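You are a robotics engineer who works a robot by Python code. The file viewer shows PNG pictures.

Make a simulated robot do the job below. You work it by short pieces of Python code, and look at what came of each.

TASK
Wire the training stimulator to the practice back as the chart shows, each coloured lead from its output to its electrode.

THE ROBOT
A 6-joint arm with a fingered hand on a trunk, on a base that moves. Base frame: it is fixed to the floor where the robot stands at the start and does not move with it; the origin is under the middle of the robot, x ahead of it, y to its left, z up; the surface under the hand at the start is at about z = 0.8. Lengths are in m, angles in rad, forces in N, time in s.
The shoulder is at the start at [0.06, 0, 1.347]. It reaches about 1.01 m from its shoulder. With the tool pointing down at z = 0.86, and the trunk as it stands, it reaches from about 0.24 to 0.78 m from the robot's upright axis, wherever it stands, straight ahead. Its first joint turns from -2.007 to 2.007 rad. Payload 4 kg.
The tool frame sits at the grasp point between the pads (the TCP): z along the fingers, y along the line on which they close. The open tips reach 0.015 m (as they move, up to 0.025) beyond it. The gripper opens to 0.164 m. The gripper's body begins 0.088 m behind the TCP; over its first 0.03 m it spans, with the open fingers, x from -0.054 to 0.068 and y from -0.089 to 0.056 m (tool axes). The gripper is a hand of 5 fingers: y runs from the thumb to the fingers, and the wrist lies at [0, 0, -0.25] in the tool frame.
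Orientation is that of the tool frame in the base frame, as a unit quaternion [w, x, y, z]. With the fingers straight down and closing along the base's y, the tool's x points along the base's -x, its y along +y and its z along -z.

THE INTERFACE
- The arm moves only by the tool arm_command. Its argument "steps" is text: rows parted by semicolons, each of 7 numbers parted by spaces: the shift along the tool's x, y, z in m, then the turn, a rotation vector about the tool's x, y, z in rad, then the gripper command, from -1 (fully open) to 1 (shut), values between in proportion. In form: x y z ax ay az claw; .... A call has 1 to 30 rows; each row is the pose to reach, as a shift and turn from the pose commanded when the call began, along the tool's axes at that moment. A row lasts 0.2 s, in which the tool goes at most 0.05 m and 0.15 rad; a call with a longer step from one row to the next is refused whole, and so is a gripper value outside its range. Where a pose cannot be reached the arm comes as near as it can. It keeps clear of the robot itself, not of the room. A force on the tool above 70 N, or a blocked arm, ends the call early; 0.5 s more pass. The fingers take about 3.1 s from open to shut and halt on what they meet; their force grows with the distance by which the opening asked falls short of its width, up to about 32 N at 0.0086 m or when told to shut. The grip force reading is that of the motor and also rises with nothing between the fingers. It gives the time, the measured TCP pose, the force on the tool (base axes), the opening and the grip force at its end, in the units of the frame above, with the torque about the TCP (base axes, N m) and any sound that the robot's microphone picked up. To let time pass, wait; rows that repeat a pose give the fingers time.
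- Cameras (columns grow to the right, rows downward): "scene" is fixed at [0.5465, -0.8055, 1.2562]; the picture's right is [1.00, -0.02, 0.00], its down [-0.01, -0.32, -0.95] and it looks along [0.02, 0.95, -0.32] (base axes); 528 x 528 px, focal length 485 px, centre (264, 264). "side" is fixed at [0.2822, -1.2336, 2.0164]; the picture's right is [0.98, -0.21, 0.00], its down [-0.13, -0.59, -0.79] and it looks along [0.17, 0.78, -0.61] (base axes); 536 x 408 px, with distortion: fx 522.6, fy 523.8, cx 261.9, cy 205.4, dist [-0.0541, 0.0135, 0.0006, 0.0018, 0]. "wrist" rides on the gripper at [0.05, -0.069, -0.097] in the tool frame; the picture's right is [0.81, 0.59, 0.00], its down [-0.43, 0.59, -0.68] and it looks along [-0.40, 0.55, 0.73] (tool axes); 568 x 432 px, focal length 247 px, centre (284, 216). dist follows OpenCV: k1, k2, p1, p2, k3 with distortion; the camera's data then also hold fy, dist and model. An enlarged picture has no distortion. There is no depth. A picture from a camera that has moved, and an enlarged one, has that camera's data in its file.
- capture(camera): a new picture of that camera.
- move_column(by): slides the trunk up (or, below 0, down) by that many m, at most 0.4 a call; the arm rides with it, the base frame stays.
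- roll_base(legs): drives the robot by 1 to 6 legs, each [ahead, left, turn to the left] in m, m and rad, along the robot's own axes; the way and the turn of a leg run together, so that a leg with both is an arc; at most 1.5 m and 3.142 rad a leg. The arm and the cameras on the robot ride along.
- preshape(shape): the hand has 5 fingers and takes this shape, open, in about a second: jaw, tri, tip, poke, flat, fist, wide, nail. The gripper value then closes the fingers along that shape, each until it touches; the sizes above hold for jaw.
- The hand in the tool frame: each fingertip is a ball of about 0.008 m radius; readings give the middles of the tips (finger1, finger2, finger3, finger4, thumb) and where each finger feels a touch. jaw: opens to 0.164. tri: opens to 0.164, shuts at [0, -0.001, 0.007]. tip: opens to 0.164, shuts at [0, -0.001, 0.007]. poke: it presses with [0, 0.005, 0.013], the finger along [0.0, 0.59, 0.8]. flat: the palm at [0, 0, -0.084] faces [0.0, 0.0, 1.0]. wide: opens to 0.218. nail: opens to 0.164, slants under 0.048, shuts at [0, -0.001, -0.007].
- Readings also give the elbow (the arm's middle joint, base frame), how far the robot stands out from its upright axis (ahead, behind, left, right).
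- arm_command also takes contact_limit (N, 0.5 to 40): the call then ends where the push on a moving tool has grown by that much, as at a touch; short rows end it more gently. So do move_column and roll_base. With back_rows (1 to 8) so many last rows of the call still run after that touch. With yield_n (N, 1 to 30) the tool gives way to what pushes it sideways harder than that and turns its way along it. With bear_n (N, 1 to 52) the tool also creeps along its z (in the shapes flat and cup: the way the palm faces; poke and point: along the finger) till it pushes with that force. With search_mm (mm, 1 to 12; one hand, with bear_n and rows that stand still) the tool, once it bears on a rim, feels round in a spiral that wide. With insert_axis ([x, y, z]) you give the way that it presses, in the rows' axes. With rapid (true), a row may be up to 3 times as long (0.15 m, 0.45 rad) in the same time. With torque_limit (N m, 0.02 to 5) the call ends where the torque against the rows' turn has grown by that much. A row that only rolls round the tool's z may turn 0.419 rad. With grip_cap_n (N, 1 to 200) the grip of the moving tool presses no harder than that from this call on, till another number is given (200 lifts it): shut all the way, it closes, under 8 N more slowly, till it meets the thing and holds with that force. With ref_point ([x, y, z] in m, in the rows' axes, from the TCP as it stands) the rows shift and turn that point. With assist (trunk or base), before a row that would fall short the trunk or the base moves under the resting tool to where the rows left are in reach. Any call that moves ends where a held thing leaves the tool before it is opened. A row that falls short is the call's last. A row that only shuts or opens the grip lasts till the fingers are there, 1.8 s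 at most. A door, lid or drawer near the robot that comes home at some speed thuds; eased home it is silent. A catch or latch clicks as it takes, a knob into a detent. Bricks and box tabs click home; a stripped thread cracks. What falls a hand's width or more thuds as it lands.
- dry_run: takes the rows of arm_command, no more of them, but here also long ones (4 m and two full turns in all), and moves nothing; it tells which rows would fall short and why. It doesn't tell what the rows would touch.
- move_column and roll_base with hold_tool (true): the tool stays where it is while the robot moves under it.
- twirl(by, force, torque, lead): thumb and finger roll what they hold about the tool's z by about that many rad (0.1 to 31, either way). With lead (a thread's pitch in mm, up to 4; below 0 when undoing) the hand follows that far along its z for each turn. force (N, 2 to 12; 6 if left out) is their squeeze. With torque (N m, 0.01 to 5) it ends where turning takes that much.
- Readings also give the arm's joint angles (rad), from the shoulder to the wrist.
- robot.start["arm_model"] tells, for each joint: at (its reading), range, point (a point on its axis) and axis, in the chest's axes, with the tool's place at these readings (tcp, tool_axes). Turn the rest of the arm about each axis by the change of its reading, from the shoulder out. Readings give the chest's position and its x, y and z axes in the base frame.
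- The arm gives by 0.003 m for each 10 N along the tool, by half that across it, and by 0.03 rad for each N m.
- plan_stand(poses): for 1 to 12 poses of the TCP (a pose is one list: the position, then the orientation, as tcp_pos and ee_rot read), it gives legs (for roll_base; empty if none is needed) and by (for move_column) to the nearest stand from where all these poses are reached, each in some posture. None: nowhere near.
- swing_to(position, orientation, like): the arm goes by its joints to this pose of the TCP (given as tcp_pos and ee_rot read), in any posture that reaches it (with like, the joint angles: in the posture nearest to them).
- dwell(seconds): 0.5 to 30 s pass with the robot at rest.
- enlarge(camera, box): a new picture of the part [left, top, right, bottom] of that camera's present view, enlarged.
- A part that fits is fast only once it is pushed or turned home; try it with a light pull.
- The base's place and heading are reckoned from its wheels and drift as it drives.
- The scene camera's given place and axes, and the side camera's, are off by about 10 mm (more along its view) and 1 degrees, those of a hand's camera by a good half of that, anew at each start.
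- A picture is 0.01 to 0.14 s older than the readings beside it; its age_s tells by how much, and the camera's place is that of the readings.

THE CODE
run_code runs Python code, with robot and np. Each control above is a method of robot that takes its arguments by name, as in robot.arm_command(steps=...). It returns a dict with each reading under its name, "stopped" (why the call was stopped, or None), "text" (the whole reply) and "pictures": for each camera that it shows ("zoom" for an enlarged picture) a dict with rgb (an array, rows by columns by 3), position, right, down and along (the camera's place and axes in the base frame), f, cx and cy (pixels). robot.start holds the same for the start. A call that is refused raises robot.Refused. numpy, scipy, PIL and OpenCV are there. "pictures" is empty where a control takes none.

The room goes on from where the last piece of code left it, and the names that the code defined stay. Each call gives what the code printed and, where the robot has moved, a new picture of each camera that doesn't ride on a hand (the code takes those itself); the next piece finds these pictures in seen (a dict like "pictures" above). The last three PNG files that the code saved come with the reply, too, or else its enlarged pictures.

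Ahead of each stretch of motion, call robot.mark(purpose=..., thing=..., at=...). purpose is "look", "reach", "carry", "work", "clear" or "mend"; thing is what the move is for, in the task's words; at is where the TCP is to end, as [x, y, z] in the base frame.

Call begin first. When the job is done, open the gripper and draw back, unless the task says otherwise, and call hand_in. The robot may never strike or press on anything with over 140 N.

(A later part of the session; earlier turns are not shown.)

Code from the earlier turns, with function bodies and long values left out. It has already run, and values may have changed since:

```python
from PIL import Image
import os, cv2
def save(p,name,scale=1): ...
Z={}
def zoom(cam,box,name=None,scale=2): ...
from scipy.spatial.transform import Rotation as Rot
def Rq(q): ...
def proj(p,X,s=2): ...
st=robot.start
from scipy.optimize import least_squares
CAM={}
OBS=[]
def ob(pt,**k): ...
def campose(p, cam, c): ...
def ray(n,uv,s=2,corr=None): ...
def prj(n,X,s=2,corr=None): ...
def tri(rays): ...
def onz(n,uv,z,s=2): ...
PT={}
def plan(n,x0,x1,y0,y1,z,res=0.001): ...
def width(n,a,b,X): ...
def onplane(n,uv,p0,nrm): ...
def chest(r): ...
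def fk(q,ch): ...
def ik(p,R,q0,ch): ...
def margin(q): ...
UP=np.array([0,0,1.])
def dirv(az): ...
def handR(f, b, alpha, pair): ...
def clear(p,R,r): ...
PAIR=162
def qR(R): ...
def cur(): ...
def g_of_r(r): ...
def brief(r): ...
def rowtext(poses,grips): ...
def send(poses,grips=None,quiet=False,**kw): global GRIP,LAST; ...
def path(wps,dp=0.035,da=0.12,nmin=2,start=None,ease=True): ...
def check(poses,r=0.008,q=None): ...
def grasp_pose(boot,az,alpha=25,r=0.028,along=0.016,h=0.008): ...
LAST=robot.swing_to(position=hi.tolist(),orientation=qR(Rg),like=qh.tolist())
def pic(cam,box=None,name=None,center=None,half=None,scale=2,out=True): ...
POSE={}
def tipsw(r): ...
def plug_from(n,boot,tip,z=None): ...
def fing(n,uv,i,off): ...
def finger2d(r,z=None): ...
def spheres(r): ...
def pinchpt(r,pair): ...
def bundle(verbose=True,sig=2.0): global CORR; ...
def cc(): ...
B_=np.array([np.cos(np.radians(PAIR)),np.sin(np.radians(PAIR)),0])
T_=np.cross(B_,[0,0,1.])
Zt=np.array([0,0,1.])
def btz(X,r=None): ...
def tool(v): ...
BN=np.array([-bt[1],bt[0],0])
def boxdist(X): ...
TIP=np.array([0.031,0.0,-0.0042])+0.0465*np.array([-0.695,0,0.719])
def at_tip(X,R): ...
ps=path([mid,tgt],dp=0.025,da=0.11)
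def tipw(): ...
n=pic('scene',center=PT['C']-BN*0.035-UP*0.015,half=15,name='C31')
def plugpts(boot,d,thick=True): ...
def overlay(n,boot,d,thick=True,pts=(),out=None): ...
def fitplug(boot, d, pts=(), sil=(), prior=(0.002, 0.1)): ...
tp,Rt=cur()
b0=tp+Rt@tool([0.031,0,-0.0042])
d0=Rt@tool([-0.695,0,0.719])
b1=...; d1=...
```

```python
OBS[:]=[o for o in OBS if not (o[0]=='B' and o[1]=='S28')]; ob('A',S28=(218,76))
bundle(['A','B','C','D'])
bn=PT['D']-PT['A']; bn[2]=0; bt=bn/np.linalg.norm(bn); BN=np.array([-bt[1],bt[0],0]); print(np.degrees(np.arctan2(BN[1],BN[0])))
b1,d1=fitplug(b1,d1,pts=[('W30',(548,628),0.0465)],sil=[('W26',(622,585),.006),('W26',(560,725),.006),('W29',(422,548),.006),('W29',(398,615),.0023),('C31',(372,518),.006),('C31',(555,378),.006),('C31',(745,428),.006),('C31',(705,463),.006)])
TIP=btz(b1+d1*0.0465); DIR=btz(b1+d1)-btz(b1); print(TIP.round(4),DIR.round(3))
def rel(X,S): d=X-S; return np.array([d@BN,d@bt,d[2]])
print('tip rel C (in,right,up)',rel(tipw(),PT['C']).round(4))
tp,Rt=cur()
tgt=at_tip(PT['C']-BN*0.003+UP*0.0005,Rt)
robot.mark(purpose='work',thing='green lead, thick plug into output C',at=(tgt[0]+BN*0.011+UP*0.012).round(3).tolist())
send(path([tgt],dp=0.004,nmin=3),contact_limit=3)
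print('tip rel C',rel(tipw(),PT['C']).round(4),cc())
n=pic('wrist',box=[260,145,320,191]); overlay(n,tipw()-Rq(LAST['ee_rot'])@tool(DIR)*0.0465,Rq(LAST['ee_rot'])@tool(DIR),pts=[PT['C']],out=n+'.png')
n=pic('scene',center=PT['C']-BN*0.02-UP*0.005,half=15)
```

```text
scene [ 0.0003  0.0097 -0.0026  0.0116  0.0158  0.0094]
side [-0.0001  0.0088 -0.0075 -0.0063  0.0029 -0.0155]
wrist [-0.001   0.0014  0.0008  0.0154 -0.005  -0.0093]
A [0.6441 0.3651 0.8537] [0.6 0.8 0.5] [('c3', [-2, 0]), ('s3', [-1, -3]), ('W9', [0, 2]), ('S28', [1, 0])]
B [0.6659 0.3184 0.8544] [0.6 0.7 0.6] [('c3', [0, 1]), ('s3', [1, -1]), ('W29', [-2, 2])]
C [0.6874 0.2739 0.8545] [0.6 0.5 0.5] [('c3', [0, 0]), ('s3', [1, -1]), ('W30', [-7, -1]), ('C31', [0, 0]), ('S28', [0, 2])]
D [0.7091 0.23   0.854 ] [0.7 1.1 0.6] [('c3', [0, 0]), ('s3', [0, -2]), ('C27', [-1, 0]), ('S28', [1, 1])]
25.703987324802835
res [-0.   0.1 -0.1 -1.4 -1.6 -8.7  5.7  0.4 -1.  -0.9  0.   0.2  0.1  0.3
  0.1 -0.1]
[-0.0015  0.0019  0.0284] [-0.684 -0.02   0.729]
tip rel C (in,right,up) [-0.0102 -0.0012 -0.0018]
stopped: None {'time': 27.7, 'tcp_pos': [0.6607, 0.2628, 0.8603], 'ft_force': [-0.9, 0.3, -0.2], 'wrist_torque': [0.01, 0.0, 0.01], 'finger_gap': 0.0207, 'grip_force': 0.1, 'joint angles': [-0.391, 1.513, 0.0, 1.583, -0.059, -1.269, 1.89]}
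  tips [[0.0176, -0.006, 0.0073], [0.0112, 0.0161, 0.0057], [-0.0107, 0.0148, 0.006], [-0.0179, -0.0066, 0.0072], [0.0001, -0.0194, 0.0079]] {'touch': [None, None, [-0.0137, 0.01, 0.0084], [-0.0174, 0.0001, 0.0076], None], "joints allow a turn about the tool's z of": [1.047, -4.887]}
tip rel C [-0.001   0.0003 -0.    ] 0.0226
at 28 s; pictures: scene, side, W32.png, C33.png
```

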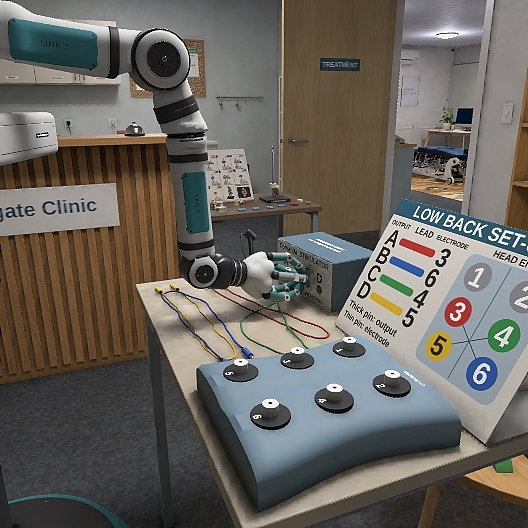

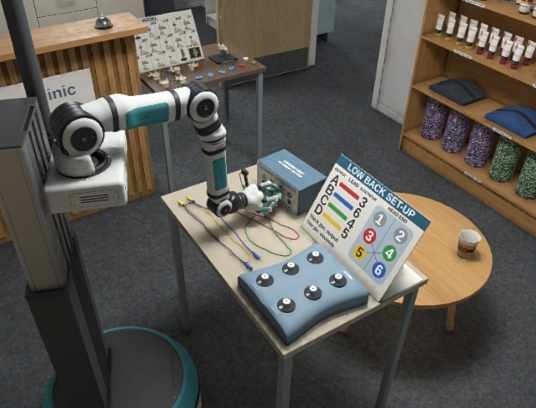

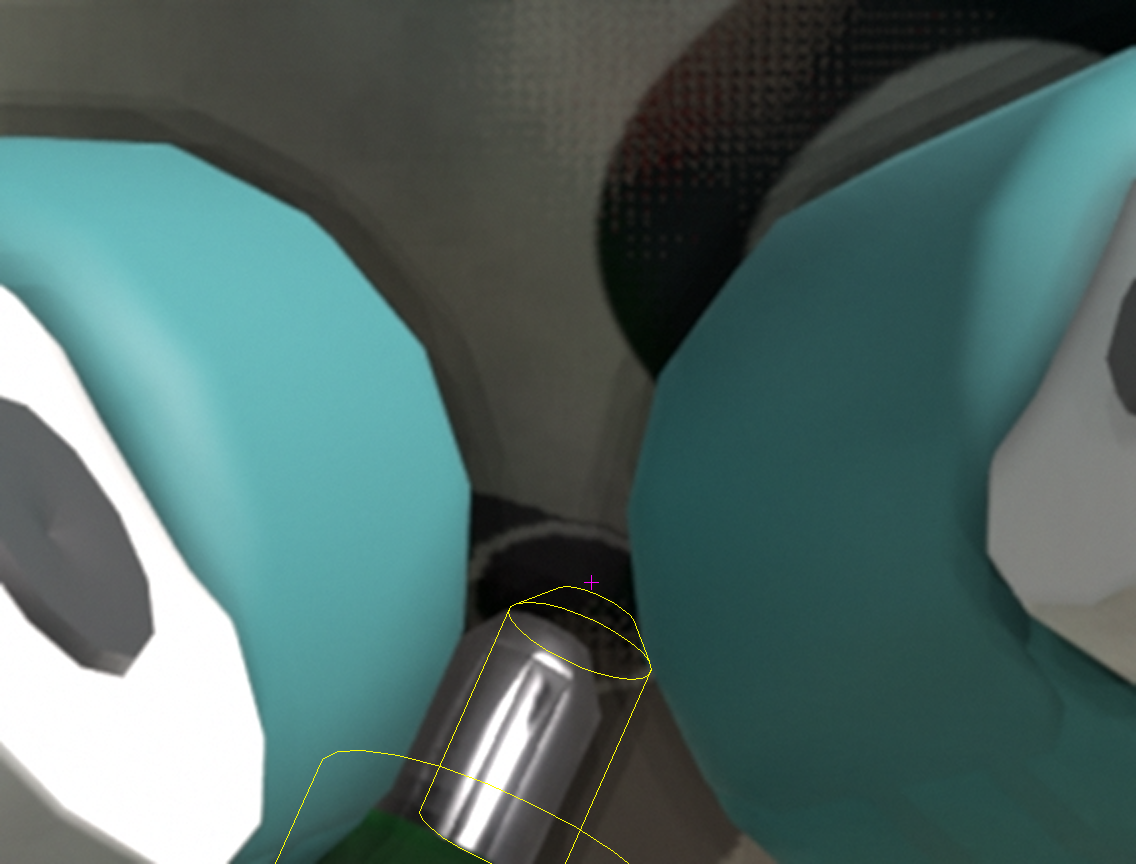

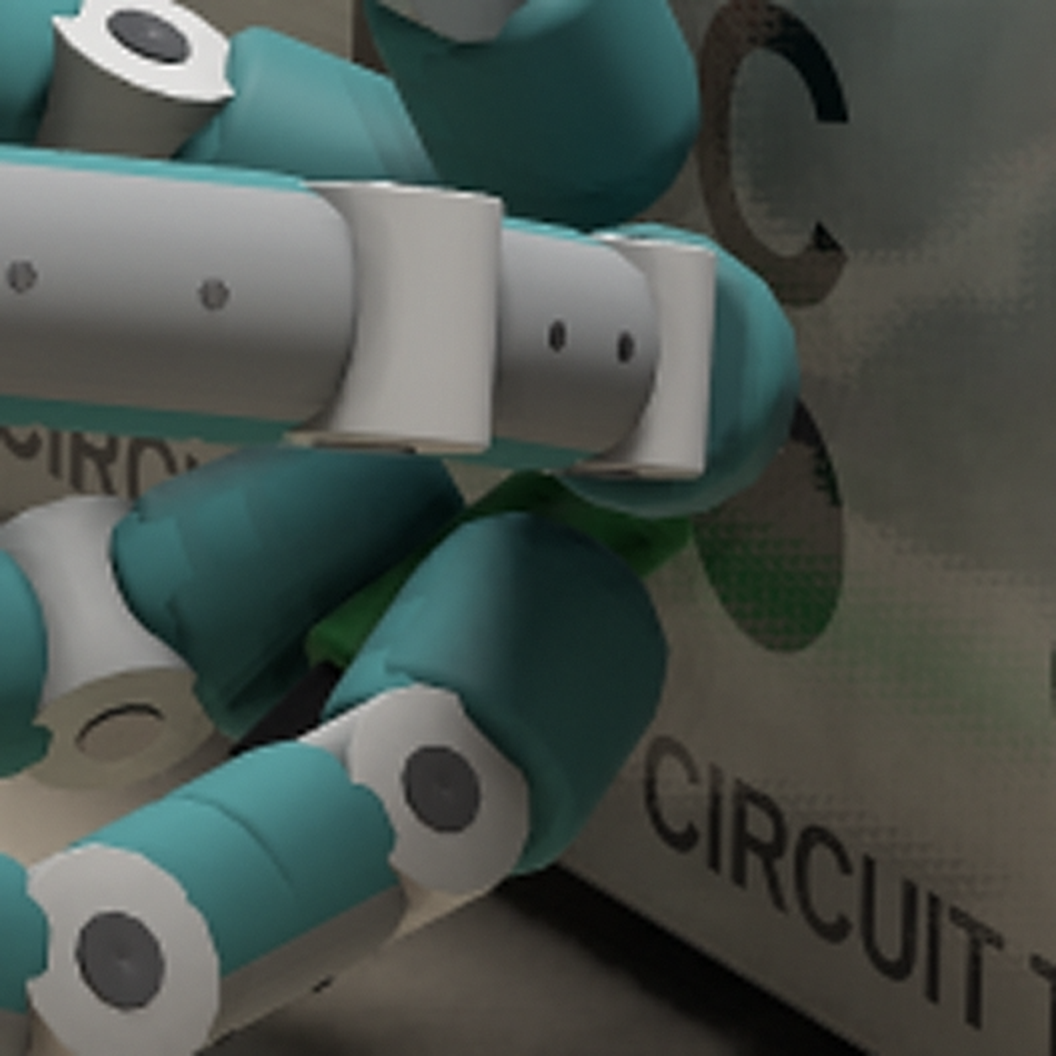

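```python
def wpose(n):
    # tool pose implied by a wrist picture
    p=Z[n]; Rc=np.stack([p['right'],p['down'],p['along']],1); R=Rc@RC0.T; u,_,vt=np.linalg.svd(R); R=u@vt; return p['position']-R@PC0,R
w0=robot.start['pictures']['wrist']; Rs=Rq(st['ee_rot']); RC0=Rs.T@np.stack([w0['right'],w0['down'],w0['along']],1); PC0=np.array([0.05,-0.069,-0.097])
for n in ['W4','W8','W11','W23','W30','W32']:
    p,R=wpose(n); r=POSE[n]; print(n,((p-r['tcp_pos'])*1e3).round(1),(Rot.from_matrix(R@Rq(r['ee_rot']).T).as_rotvec()*1e3).round(1))
tp,Rt=cur()
send([(tp+BN*0.001*i,Rt) for i in range(1,7)],contact_limit=3)
print('tip rel C',rel(tipw(),PT['C']).round(4),cc())
n=pic('wrist',box=[240,140,340,216])
n=pic('scene',center=PT['C']-BN*0.02-UP*0.005,half=15)
```

```text
W4 [-0.2 -0.4  0.7] [1.6 0.2 1.1]
W8 [ 0.4  0.6 -1.9] [ 0.6 -2.1  0.4]
W11 [ 0.2 -0.5 -0.7] [-1.8 -0.6  2.4]
W23 [ 1.3 -0.9 -0.8] [ 1.  -1.1  2.1]
W30 [ 1.2 -1.8 -0.6] [-0.5 -0.3  1.1]
W32 [-1.8 -1.3 -0.2] [1.1 1.9 1.8]
stopped: stopped in row 6: the force on the tool changed by as much as was asked; the commanded pose now lies on the row's line, as far along as the tool got {'time': 29.9, 'tcp_pos': [0.6636, 0.2641, 0.86], 'ft_force': [-1.1, 0.2, -0.1], 'wrist_torque': [0.03, -0.01, -0.02], 'finger_gap': 0.0206, 'grip_force': 0.0, 'joint angles': [-0.391, 1.515, 0.0, 1.573, -0.059, -1.258, 1.892]}
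  tips [[0.0176, -0.006, 0.0073], [0.0112, 0.0161, 0.0057], [-0.0107, 0.0148, 0.006], [-0.0176, -0.0049, 0.0071], [0.0001, -0.0194, 0.0079]] {'touch': [None, None, [-0.0142, 0.012, 0.0107], [-0.0174, -0.0002, 0.01], None], "joints allow a turn about the tool's z of": [1.047, -4.887], 'stopped in row 6': "the force on the tool changed by as much as was asked; the commanded pose now lies on the row's line, as far along as the tool got"}
tip rel C [ 0.0022  0.0004 -0.0003] 0.0209
at 30 s; pictures: scene, side, W34.png, C35.png
```

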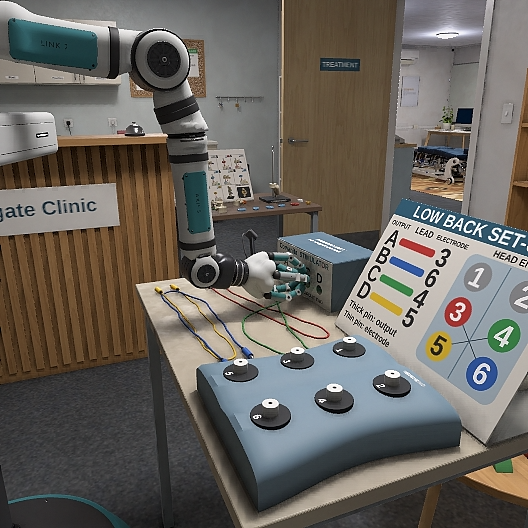

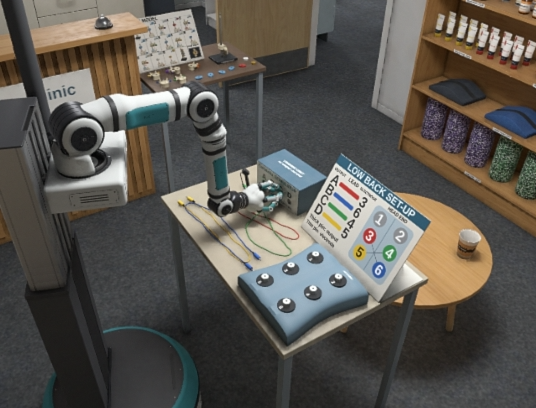

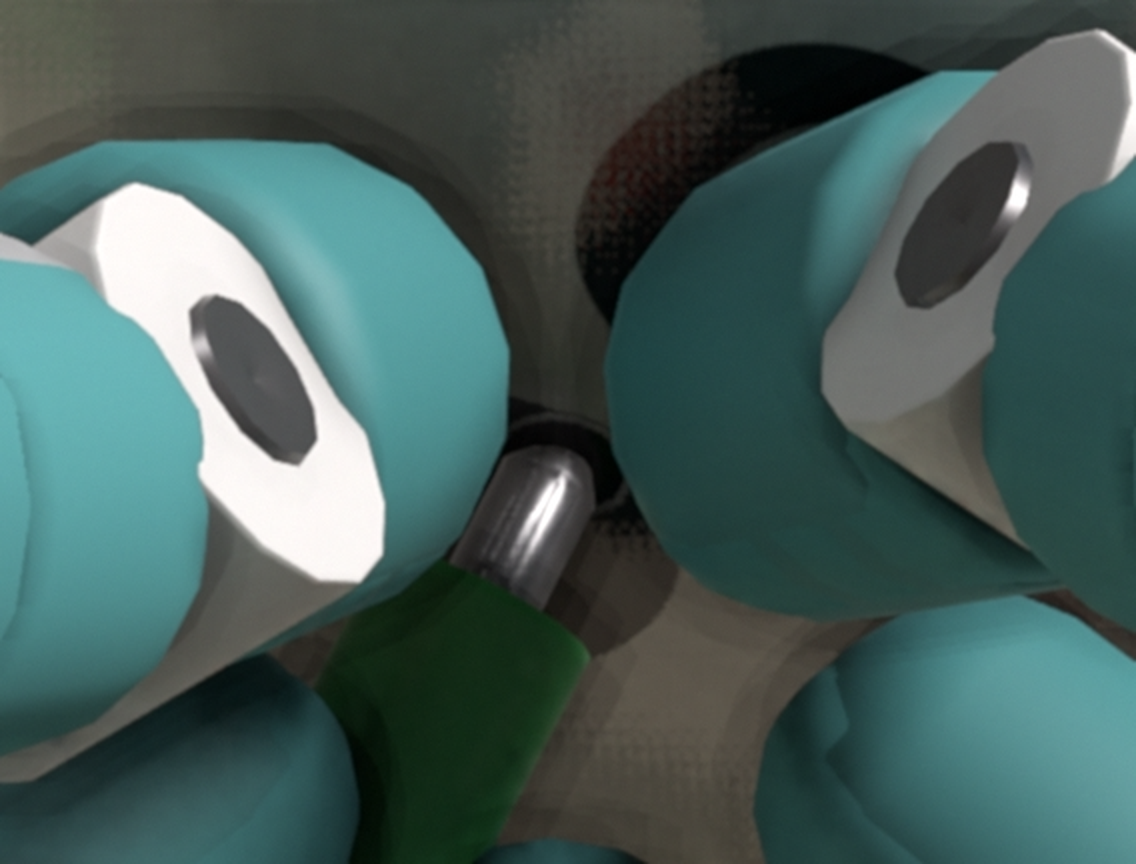

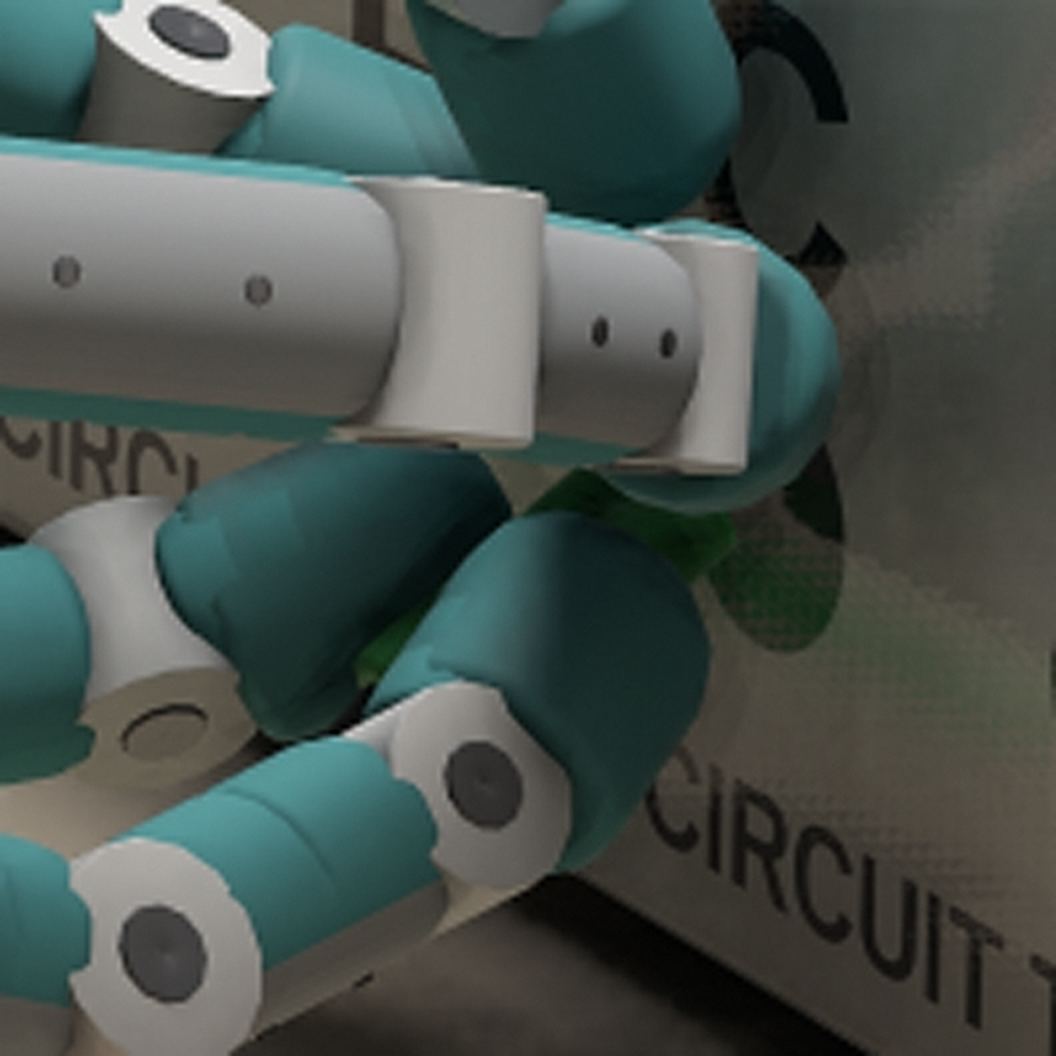

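```python
def cur():
    # the pose that the hand camera's data imply is steadier than the TCP reading
    if LAST.get('_pose') is None:
        Z['_w']=robot.capture(camera='wrist')['pictures']['wrist']; LAST['_pose']=wpose('_w')
    return LAST['_pose']
def brief(r):
    ks=['time','tcp_pos','ft_force','finger_gap','grip_force','joint angles']
    print('stopped:',r['stopped'],{k:r.get(k) for k in ks})
    known=set(robot.start.keys())|{"joints allow a turn about the tool's z of",'_pose'}
    print('  tips',r['fingertips'],{k:v for k,v in r.items() if k not in known and not k.startswith('stopped')})
def tipsw(r=None):
    p,R=cur(); return p+np.array(LAST['fingertips'])@R.T
Z['sp']=zoom('side',[190,165,330,272],'sp'); CAM['sp']='side'
im=plan('sp',0.45,0.8,0.05,0.45,0.802,res=0.0004); Image.fromarray(im).save('plan.png')
print(cur())
```

```text
(array([0.66486323, 0.26415314, 0.86034564]), array([[ 0.35486187,  0.34221608,  0.87003518],
       [-0.17427622, -0.89007556,  0.42118084],
       [ 0.9185319 , -0.30108746, -0.25621375]]))
at 30 s; pictures: sp.png, plan.png
```

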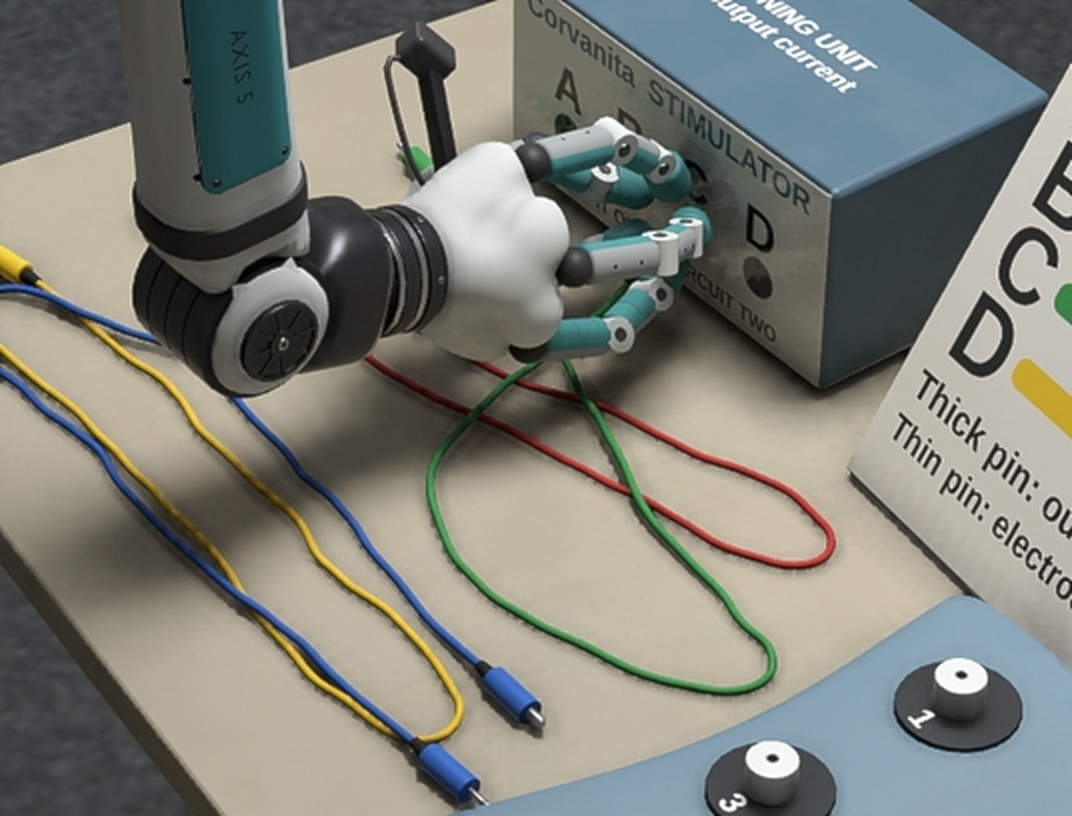

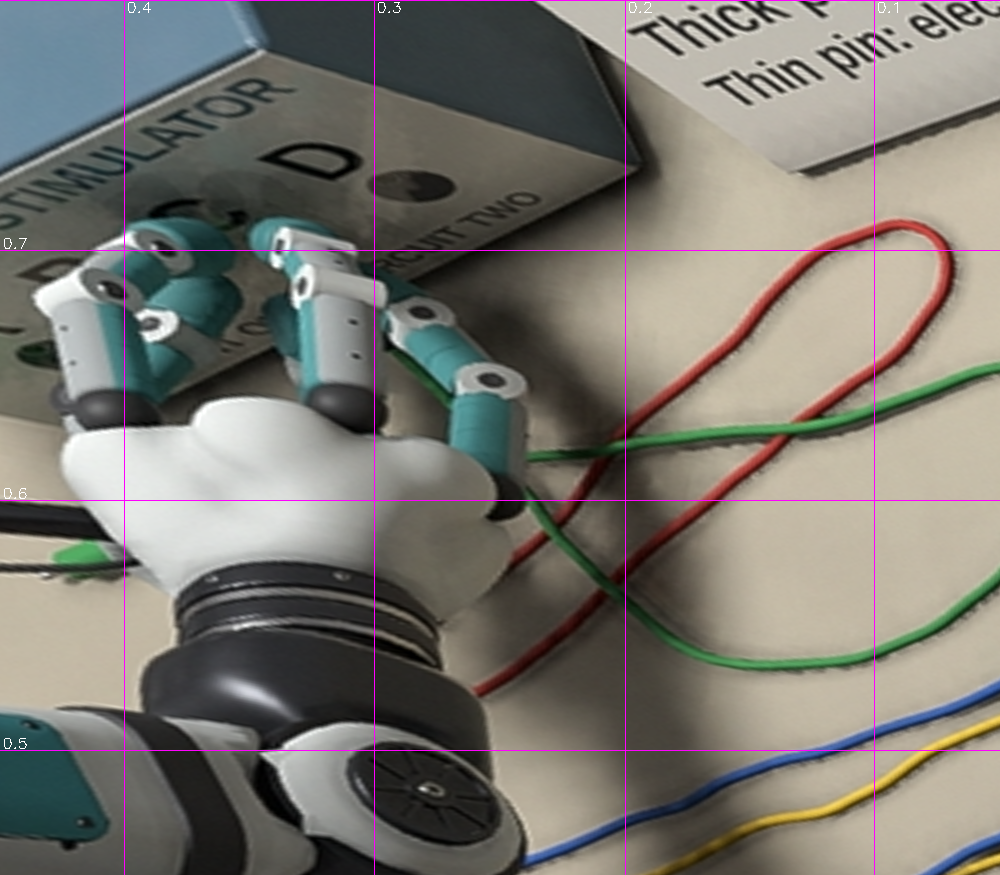

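```python
def pinchpt(r,pair=PAIR): return tool([0.809*r,0,0.0065])
def pose_pinch(P,az,alpha,r):
    R=handR(dirv(az),-UP,alpha,PAIR); return (P-R@pinchpt(r),R)
AZI=np.degrees(np.arctan2(BN[1],BN[0]))
P=PT['C']-BN*0.049+bt*0.018; P[2]=0.8093; print(P)
tp,Rt=cur()
w1=(tp-BN*0.014,Rt); w2=pose_pinch(P+UP*0.022,AZI,34,0.0185); w3=pose_pinch(P+UP*0.009,AZI,44,0.0185)
ps=path([w1,w2,w3],dp=0.008,da=0.07); check(ps,0.0185)
robot.mark(purpose='mend',thing='green lead, thick plug',at=pose_pinch(P,AZI,44,0.0185)[0].round(3).tolist())
send(ps); print(cc())
n=pic('wrist',box=[190,140,380,284])
n=pic('scene',center=P+UP*0.01,half=22)
```

```text
[0.65101181 0.2364062  0.8093    ]
rows 10 joint margin 0.13 max step 0.11 err 0.0000 box 0.0124 table 0.0104 [-0.36  1.32  0.    1.64 -0.11 -0.62  1.91]
stopped: None {'time': 32.4, 'tcp_pos': [0.6543, 0.2392, 0.8336], 'ft_force': [0.4, 0.1, 0.6], 'finger_gap': 0.0209, 'grip_force': 0.0, 'joint angles': [-0.353, 1.309, 0.0, 1.66, -0.122, -0.632, 1.923]}
  tips [[0.0176, -0.006, 0.0073], [0.0112, 0.0161, 0.0057], [-0.0115, 0.0133, 0.0071], [-0.0181, -0.0055, 0.0065], [0.0001, -0.0194, 0.0079]] {'touch': [None, None, [-0.0142, 0.0104, 0.0112], [-0.0181, -0.0009, 0.0106], None]}
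0.0199
at 32 s; pictures: scene, side, W36.png, C37.png
```

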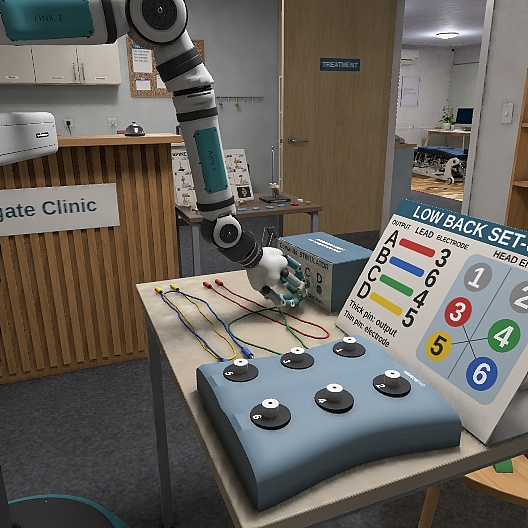

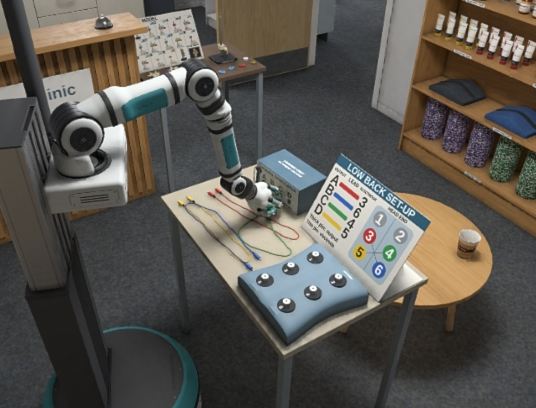

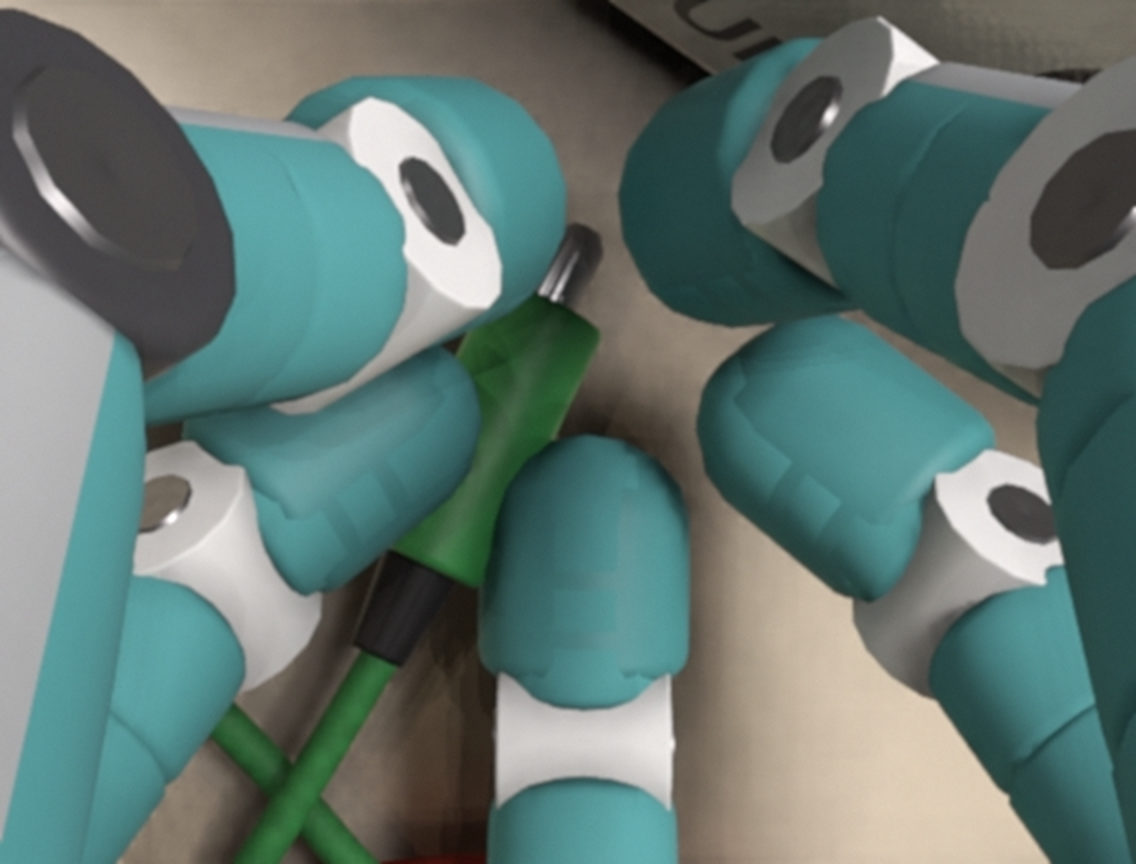

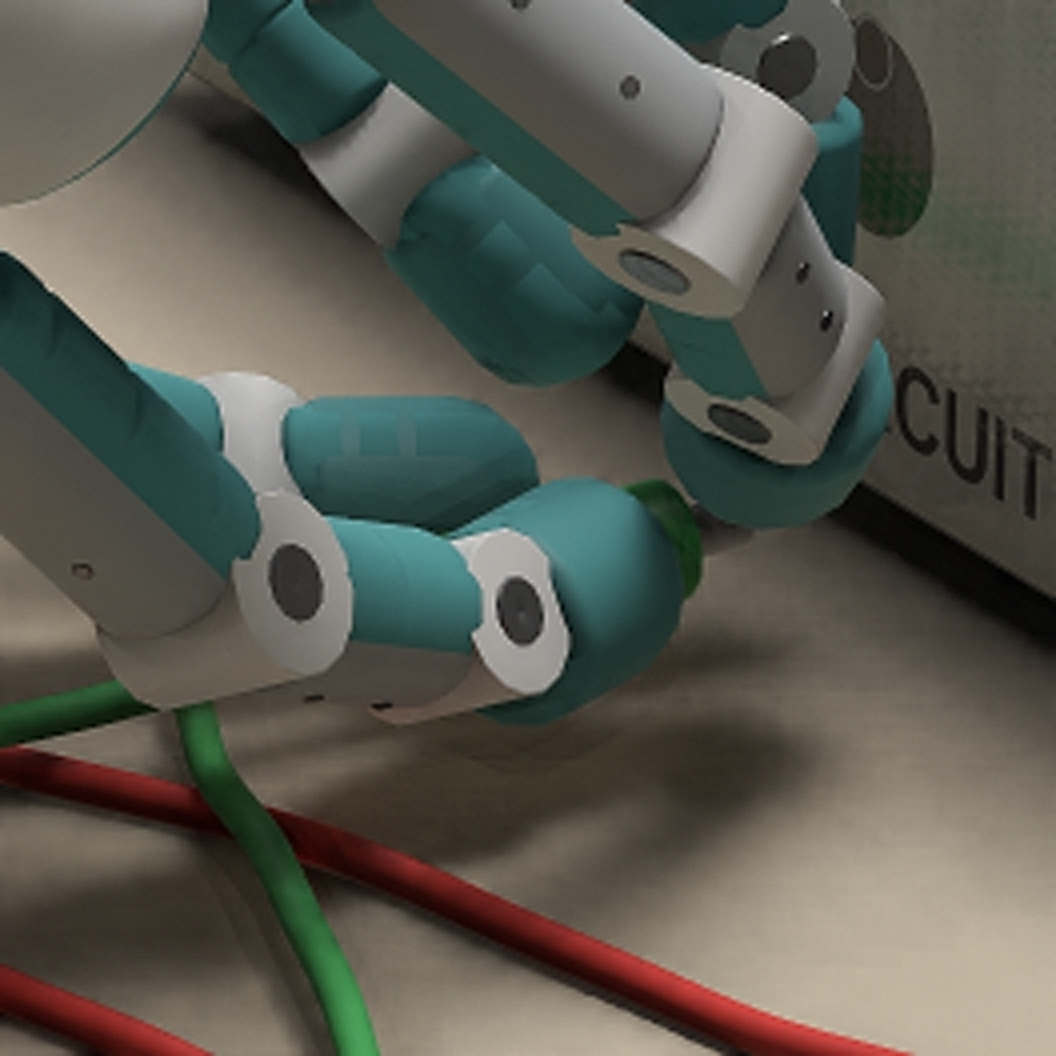

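```python
tp,Rt=cur()
send([(tp-UP*d,Rt) for d in [0.003,0.005,0.007,0.009,0.011,0.013,0.014]],contact_limit=8); print(cc(),tipsw().round(4))
n=pic('wrist',box=[190,140,380,284]); print(n,prj(n,tipsw()).round(0))
n=pic('scene',center=P+UP*0.01,half=22)
```

```text
stopped: stopped in row 7: the force on the tool changed by as much as was asked; the commanded pose now lies on the row's line, as far along as the tool got {'time': 34.8, 'tcp_pos': [0.6565, 0.2388, 0.8258], 'ft_force': [-0.2, -0.4, 7.9], 'finger_gap': 0.0206, 'grip_force': 0.1, 'joint angles': [-0.353, 1.333, 0.0, 1.634, -0.122, -0.632, 1.922]}
  tips [[0.0176, -0.006, 0.0073], [0.0112, 0.0161, 0.0057], [-0.0115, 0.0133, 0.0071], [-0.0174, -0.0053, 0.0061], [0.0001, -0.0194, 0.0079]] {'touch': [None, None, [-0.0138, 0.0098, 0.0089], [-0.0167, -0.0006, 0.0083], None]}
0.0195 [[0.6714 0.2463 0.8336]
 [0.6705 0.2248 0.8254]
 [0.6542 0.2278 0.8095]
 [0.6452 0.2451 0.8104]
 [0.6561 0.2592 0.8243]]
W38 [[712. 233.]
 [781. 441.]
 [564. 515.]
 [395. 431.]
 [449. 222.]]
at 35 s; pictures: scene, side, W38.png, C39.png
```

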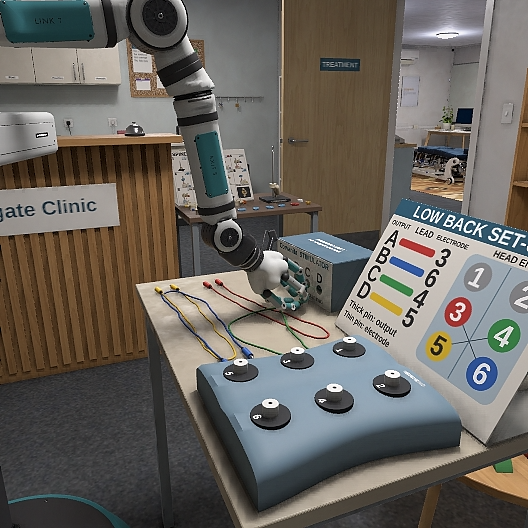

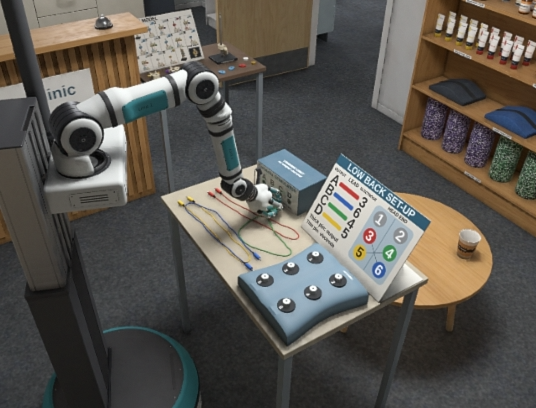

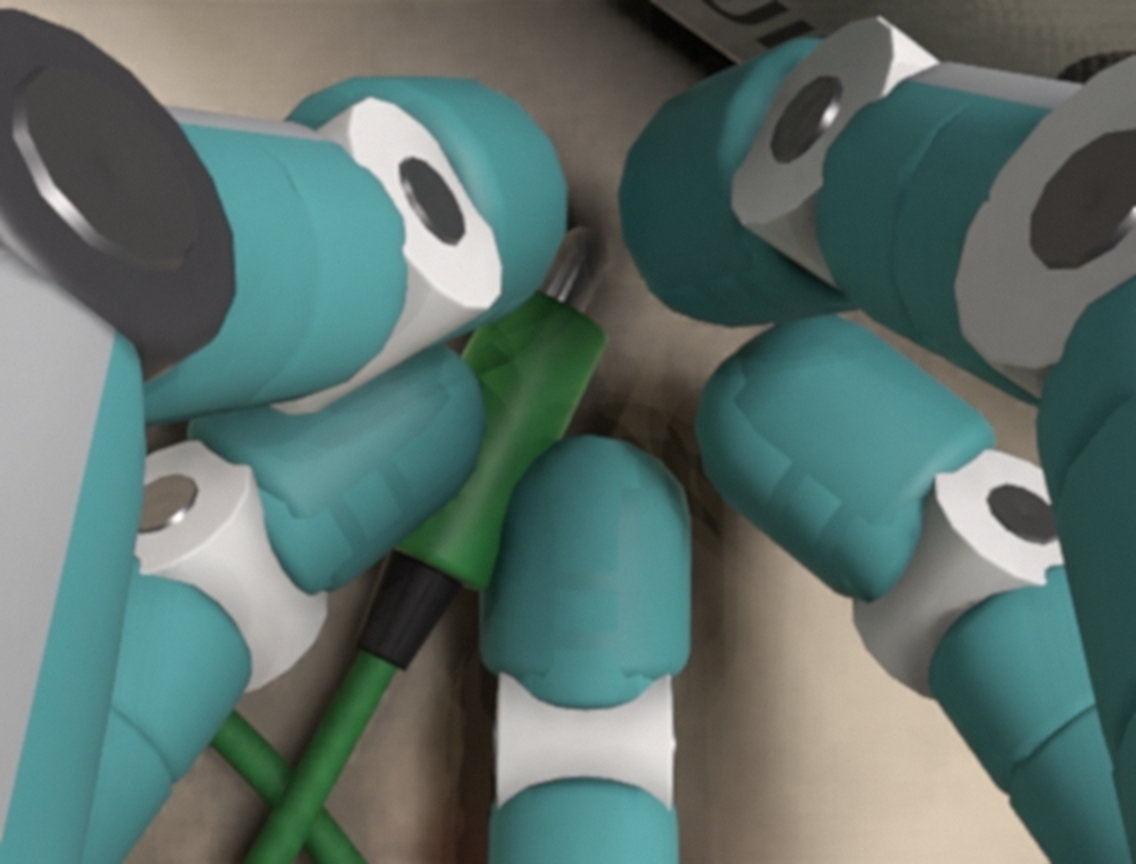

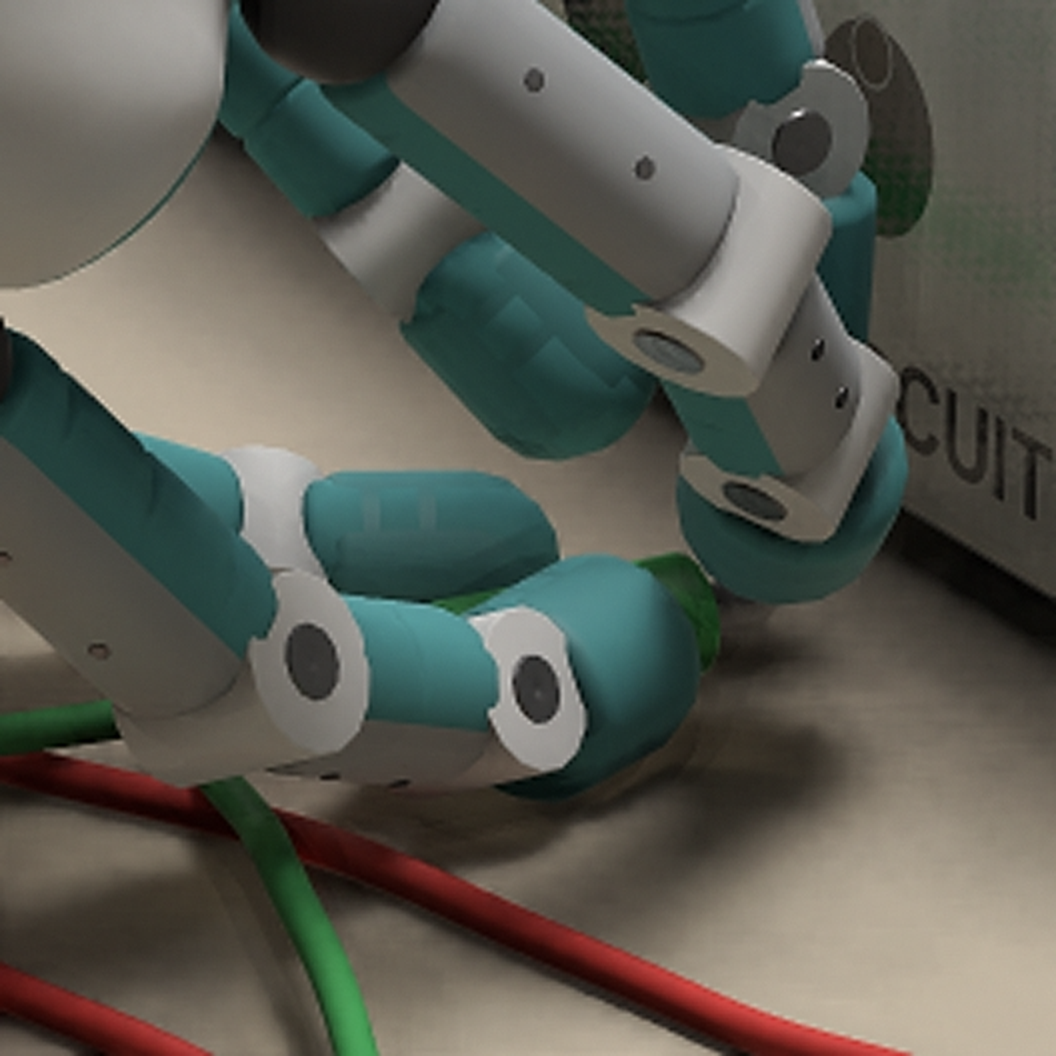

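```python
tp,Rt=cur()
send([(tp-UP*0.0005,Rt),(tp-UP*0.0015,Rt),(tp-UP*0.0015,Rt),(tp-UP*0.0015,Rt),(tp-UP*0.0015,Rt)],g_of_r(0.0135)); print(cc(),tipsw().round(4))
def tb():
    t=np.array(LAST['fingertips']); M=np.stack([B_,T_,Zt],1); print('tips btz',(t@M*1e3).round(1).tolist())
    if LAST.get('touch'): print('touch btz',[None if x is None else (np.array(x)@M*1e3).round(1).tolist() for x in LAST['touch']])
tb()
n=pic('wrist',box=[190,140,380,284])
n=pic('scene',center=P+UP*0.01,half=22)
```

```text
stopped: None {'time': 37.0, 'tcp_pos': [0.654, 0.2379, 0.8225], 'ft_force': [0.8, -0.2, 3.2], 'finger_gap': 0.0138, 'grip_force': 8.9, 'joint angles': [-0.353, 1.339, 0.0, 1.634, -0.122, -0.635, 1.922]}
  tips [[0.011, -0.0044, 0.0051], [0.0068, 0.0091, 0.005], [-0.006, 0.0134, 0.0068], [-0.0122, -0.0063, 0.0061], [-0.0006, -0.0134, 0.0056]] {'mean force': [-0.16, -0.28, 0.71], 'touch': [None, None, [-0.0067, 0.0094, 0.0084], [-0.0107, -0.003, 0.0071], None]}
0.0207 [[0.6653 0.2434 0.8278]
 [0.6651 0.2306 0.8219]
 [0.6579 0.227  0.811 ]
 [0.6486 0.2454 0.8117]
 [0.6552 0.2521 0.8216]]
tips btz [[-11.8, -0.8, 5.1], [-3.7, 10.8, 5.0], [9.8, 10.9, 6.8], [9.7, -9.8, 6.1], [-3.6, -12.9, 5.6]]
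touch btz [None, None, [9.3, 6.9, 8.4], [9.2, -6.2, 7.1], None]
at 38 s; pictures: scene, side, W40.png, C41.png
```

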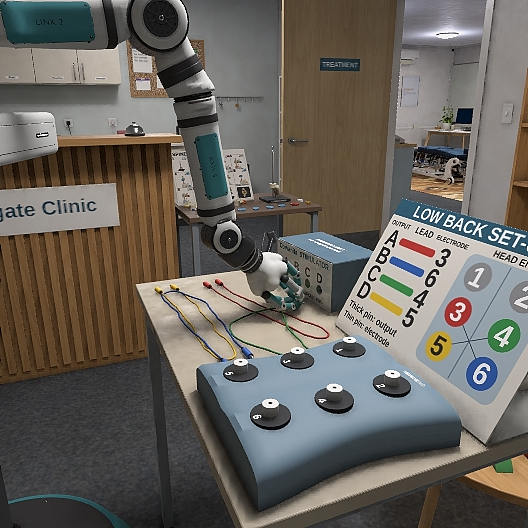

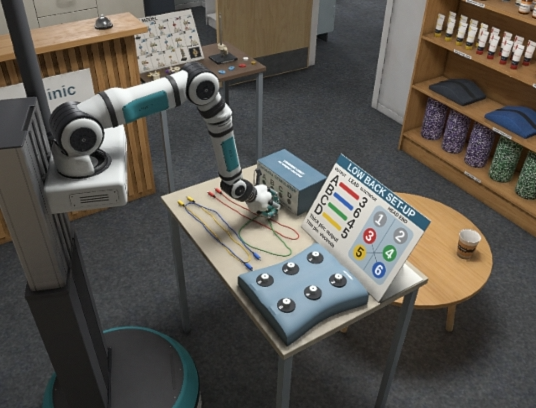

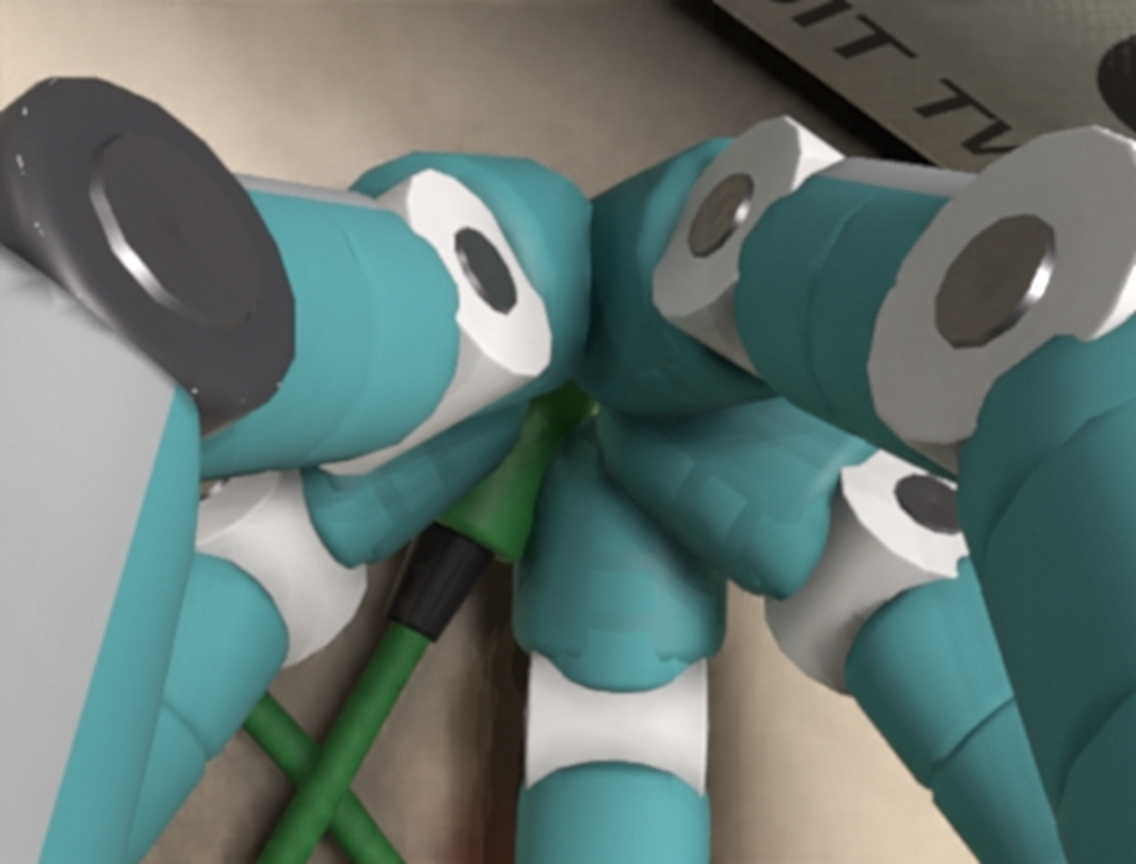

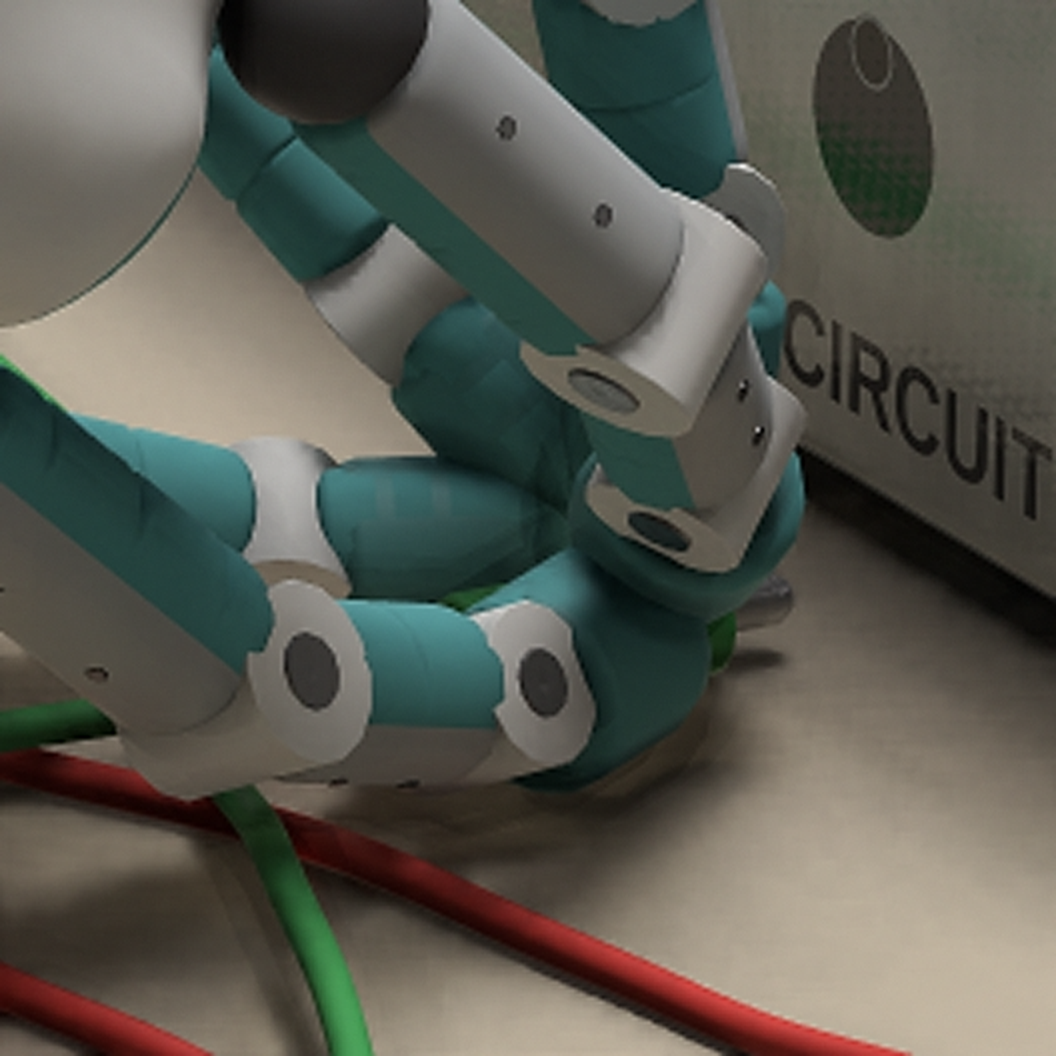

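```python
tp,Rt=cur()
# provisional in-hand pose
b1,d1=fitplug(tp+Rt@tool([0.026,0,-0.005]),Rt@tool([-0.69,0,0.72]),pts=[('W40',(411,632),0),('C41',(789,598),0.0465)],sil=[('W40',(445,510),.006),('W40',(517,555),.006),('C41',(728,660),.006),('C41',(465,594),.006)])
TIP=btz(b1+d1*0.0465); DIR=btz(b1+d1)-btz(b1); print(b1.round(4),btz(b1).round(4),TIP.round(4),DIR.round(3))
al=np.degrees(np.arctan2(-DIR[0],DIR[2])); print(al)
overlay('W40',b1,d1); overlay('C41',b1,d1)
```

```text
res [ -0.8  -2.8   0.8   1.4   1.    2.9 -11.1  -8.8  -2.5  -0.1  -0.5  -0.7
   0.3   0.8  -0.4]
[0.6338 0.2281 0.8075] [ 0.0271 -0.0006 -0.0059] [-0.0063  0.0032  0.0262] [-0.718  0.081  0.691]
46.12769810227246
at 38 s; pictures: W40_o.png, C41_o.png
```

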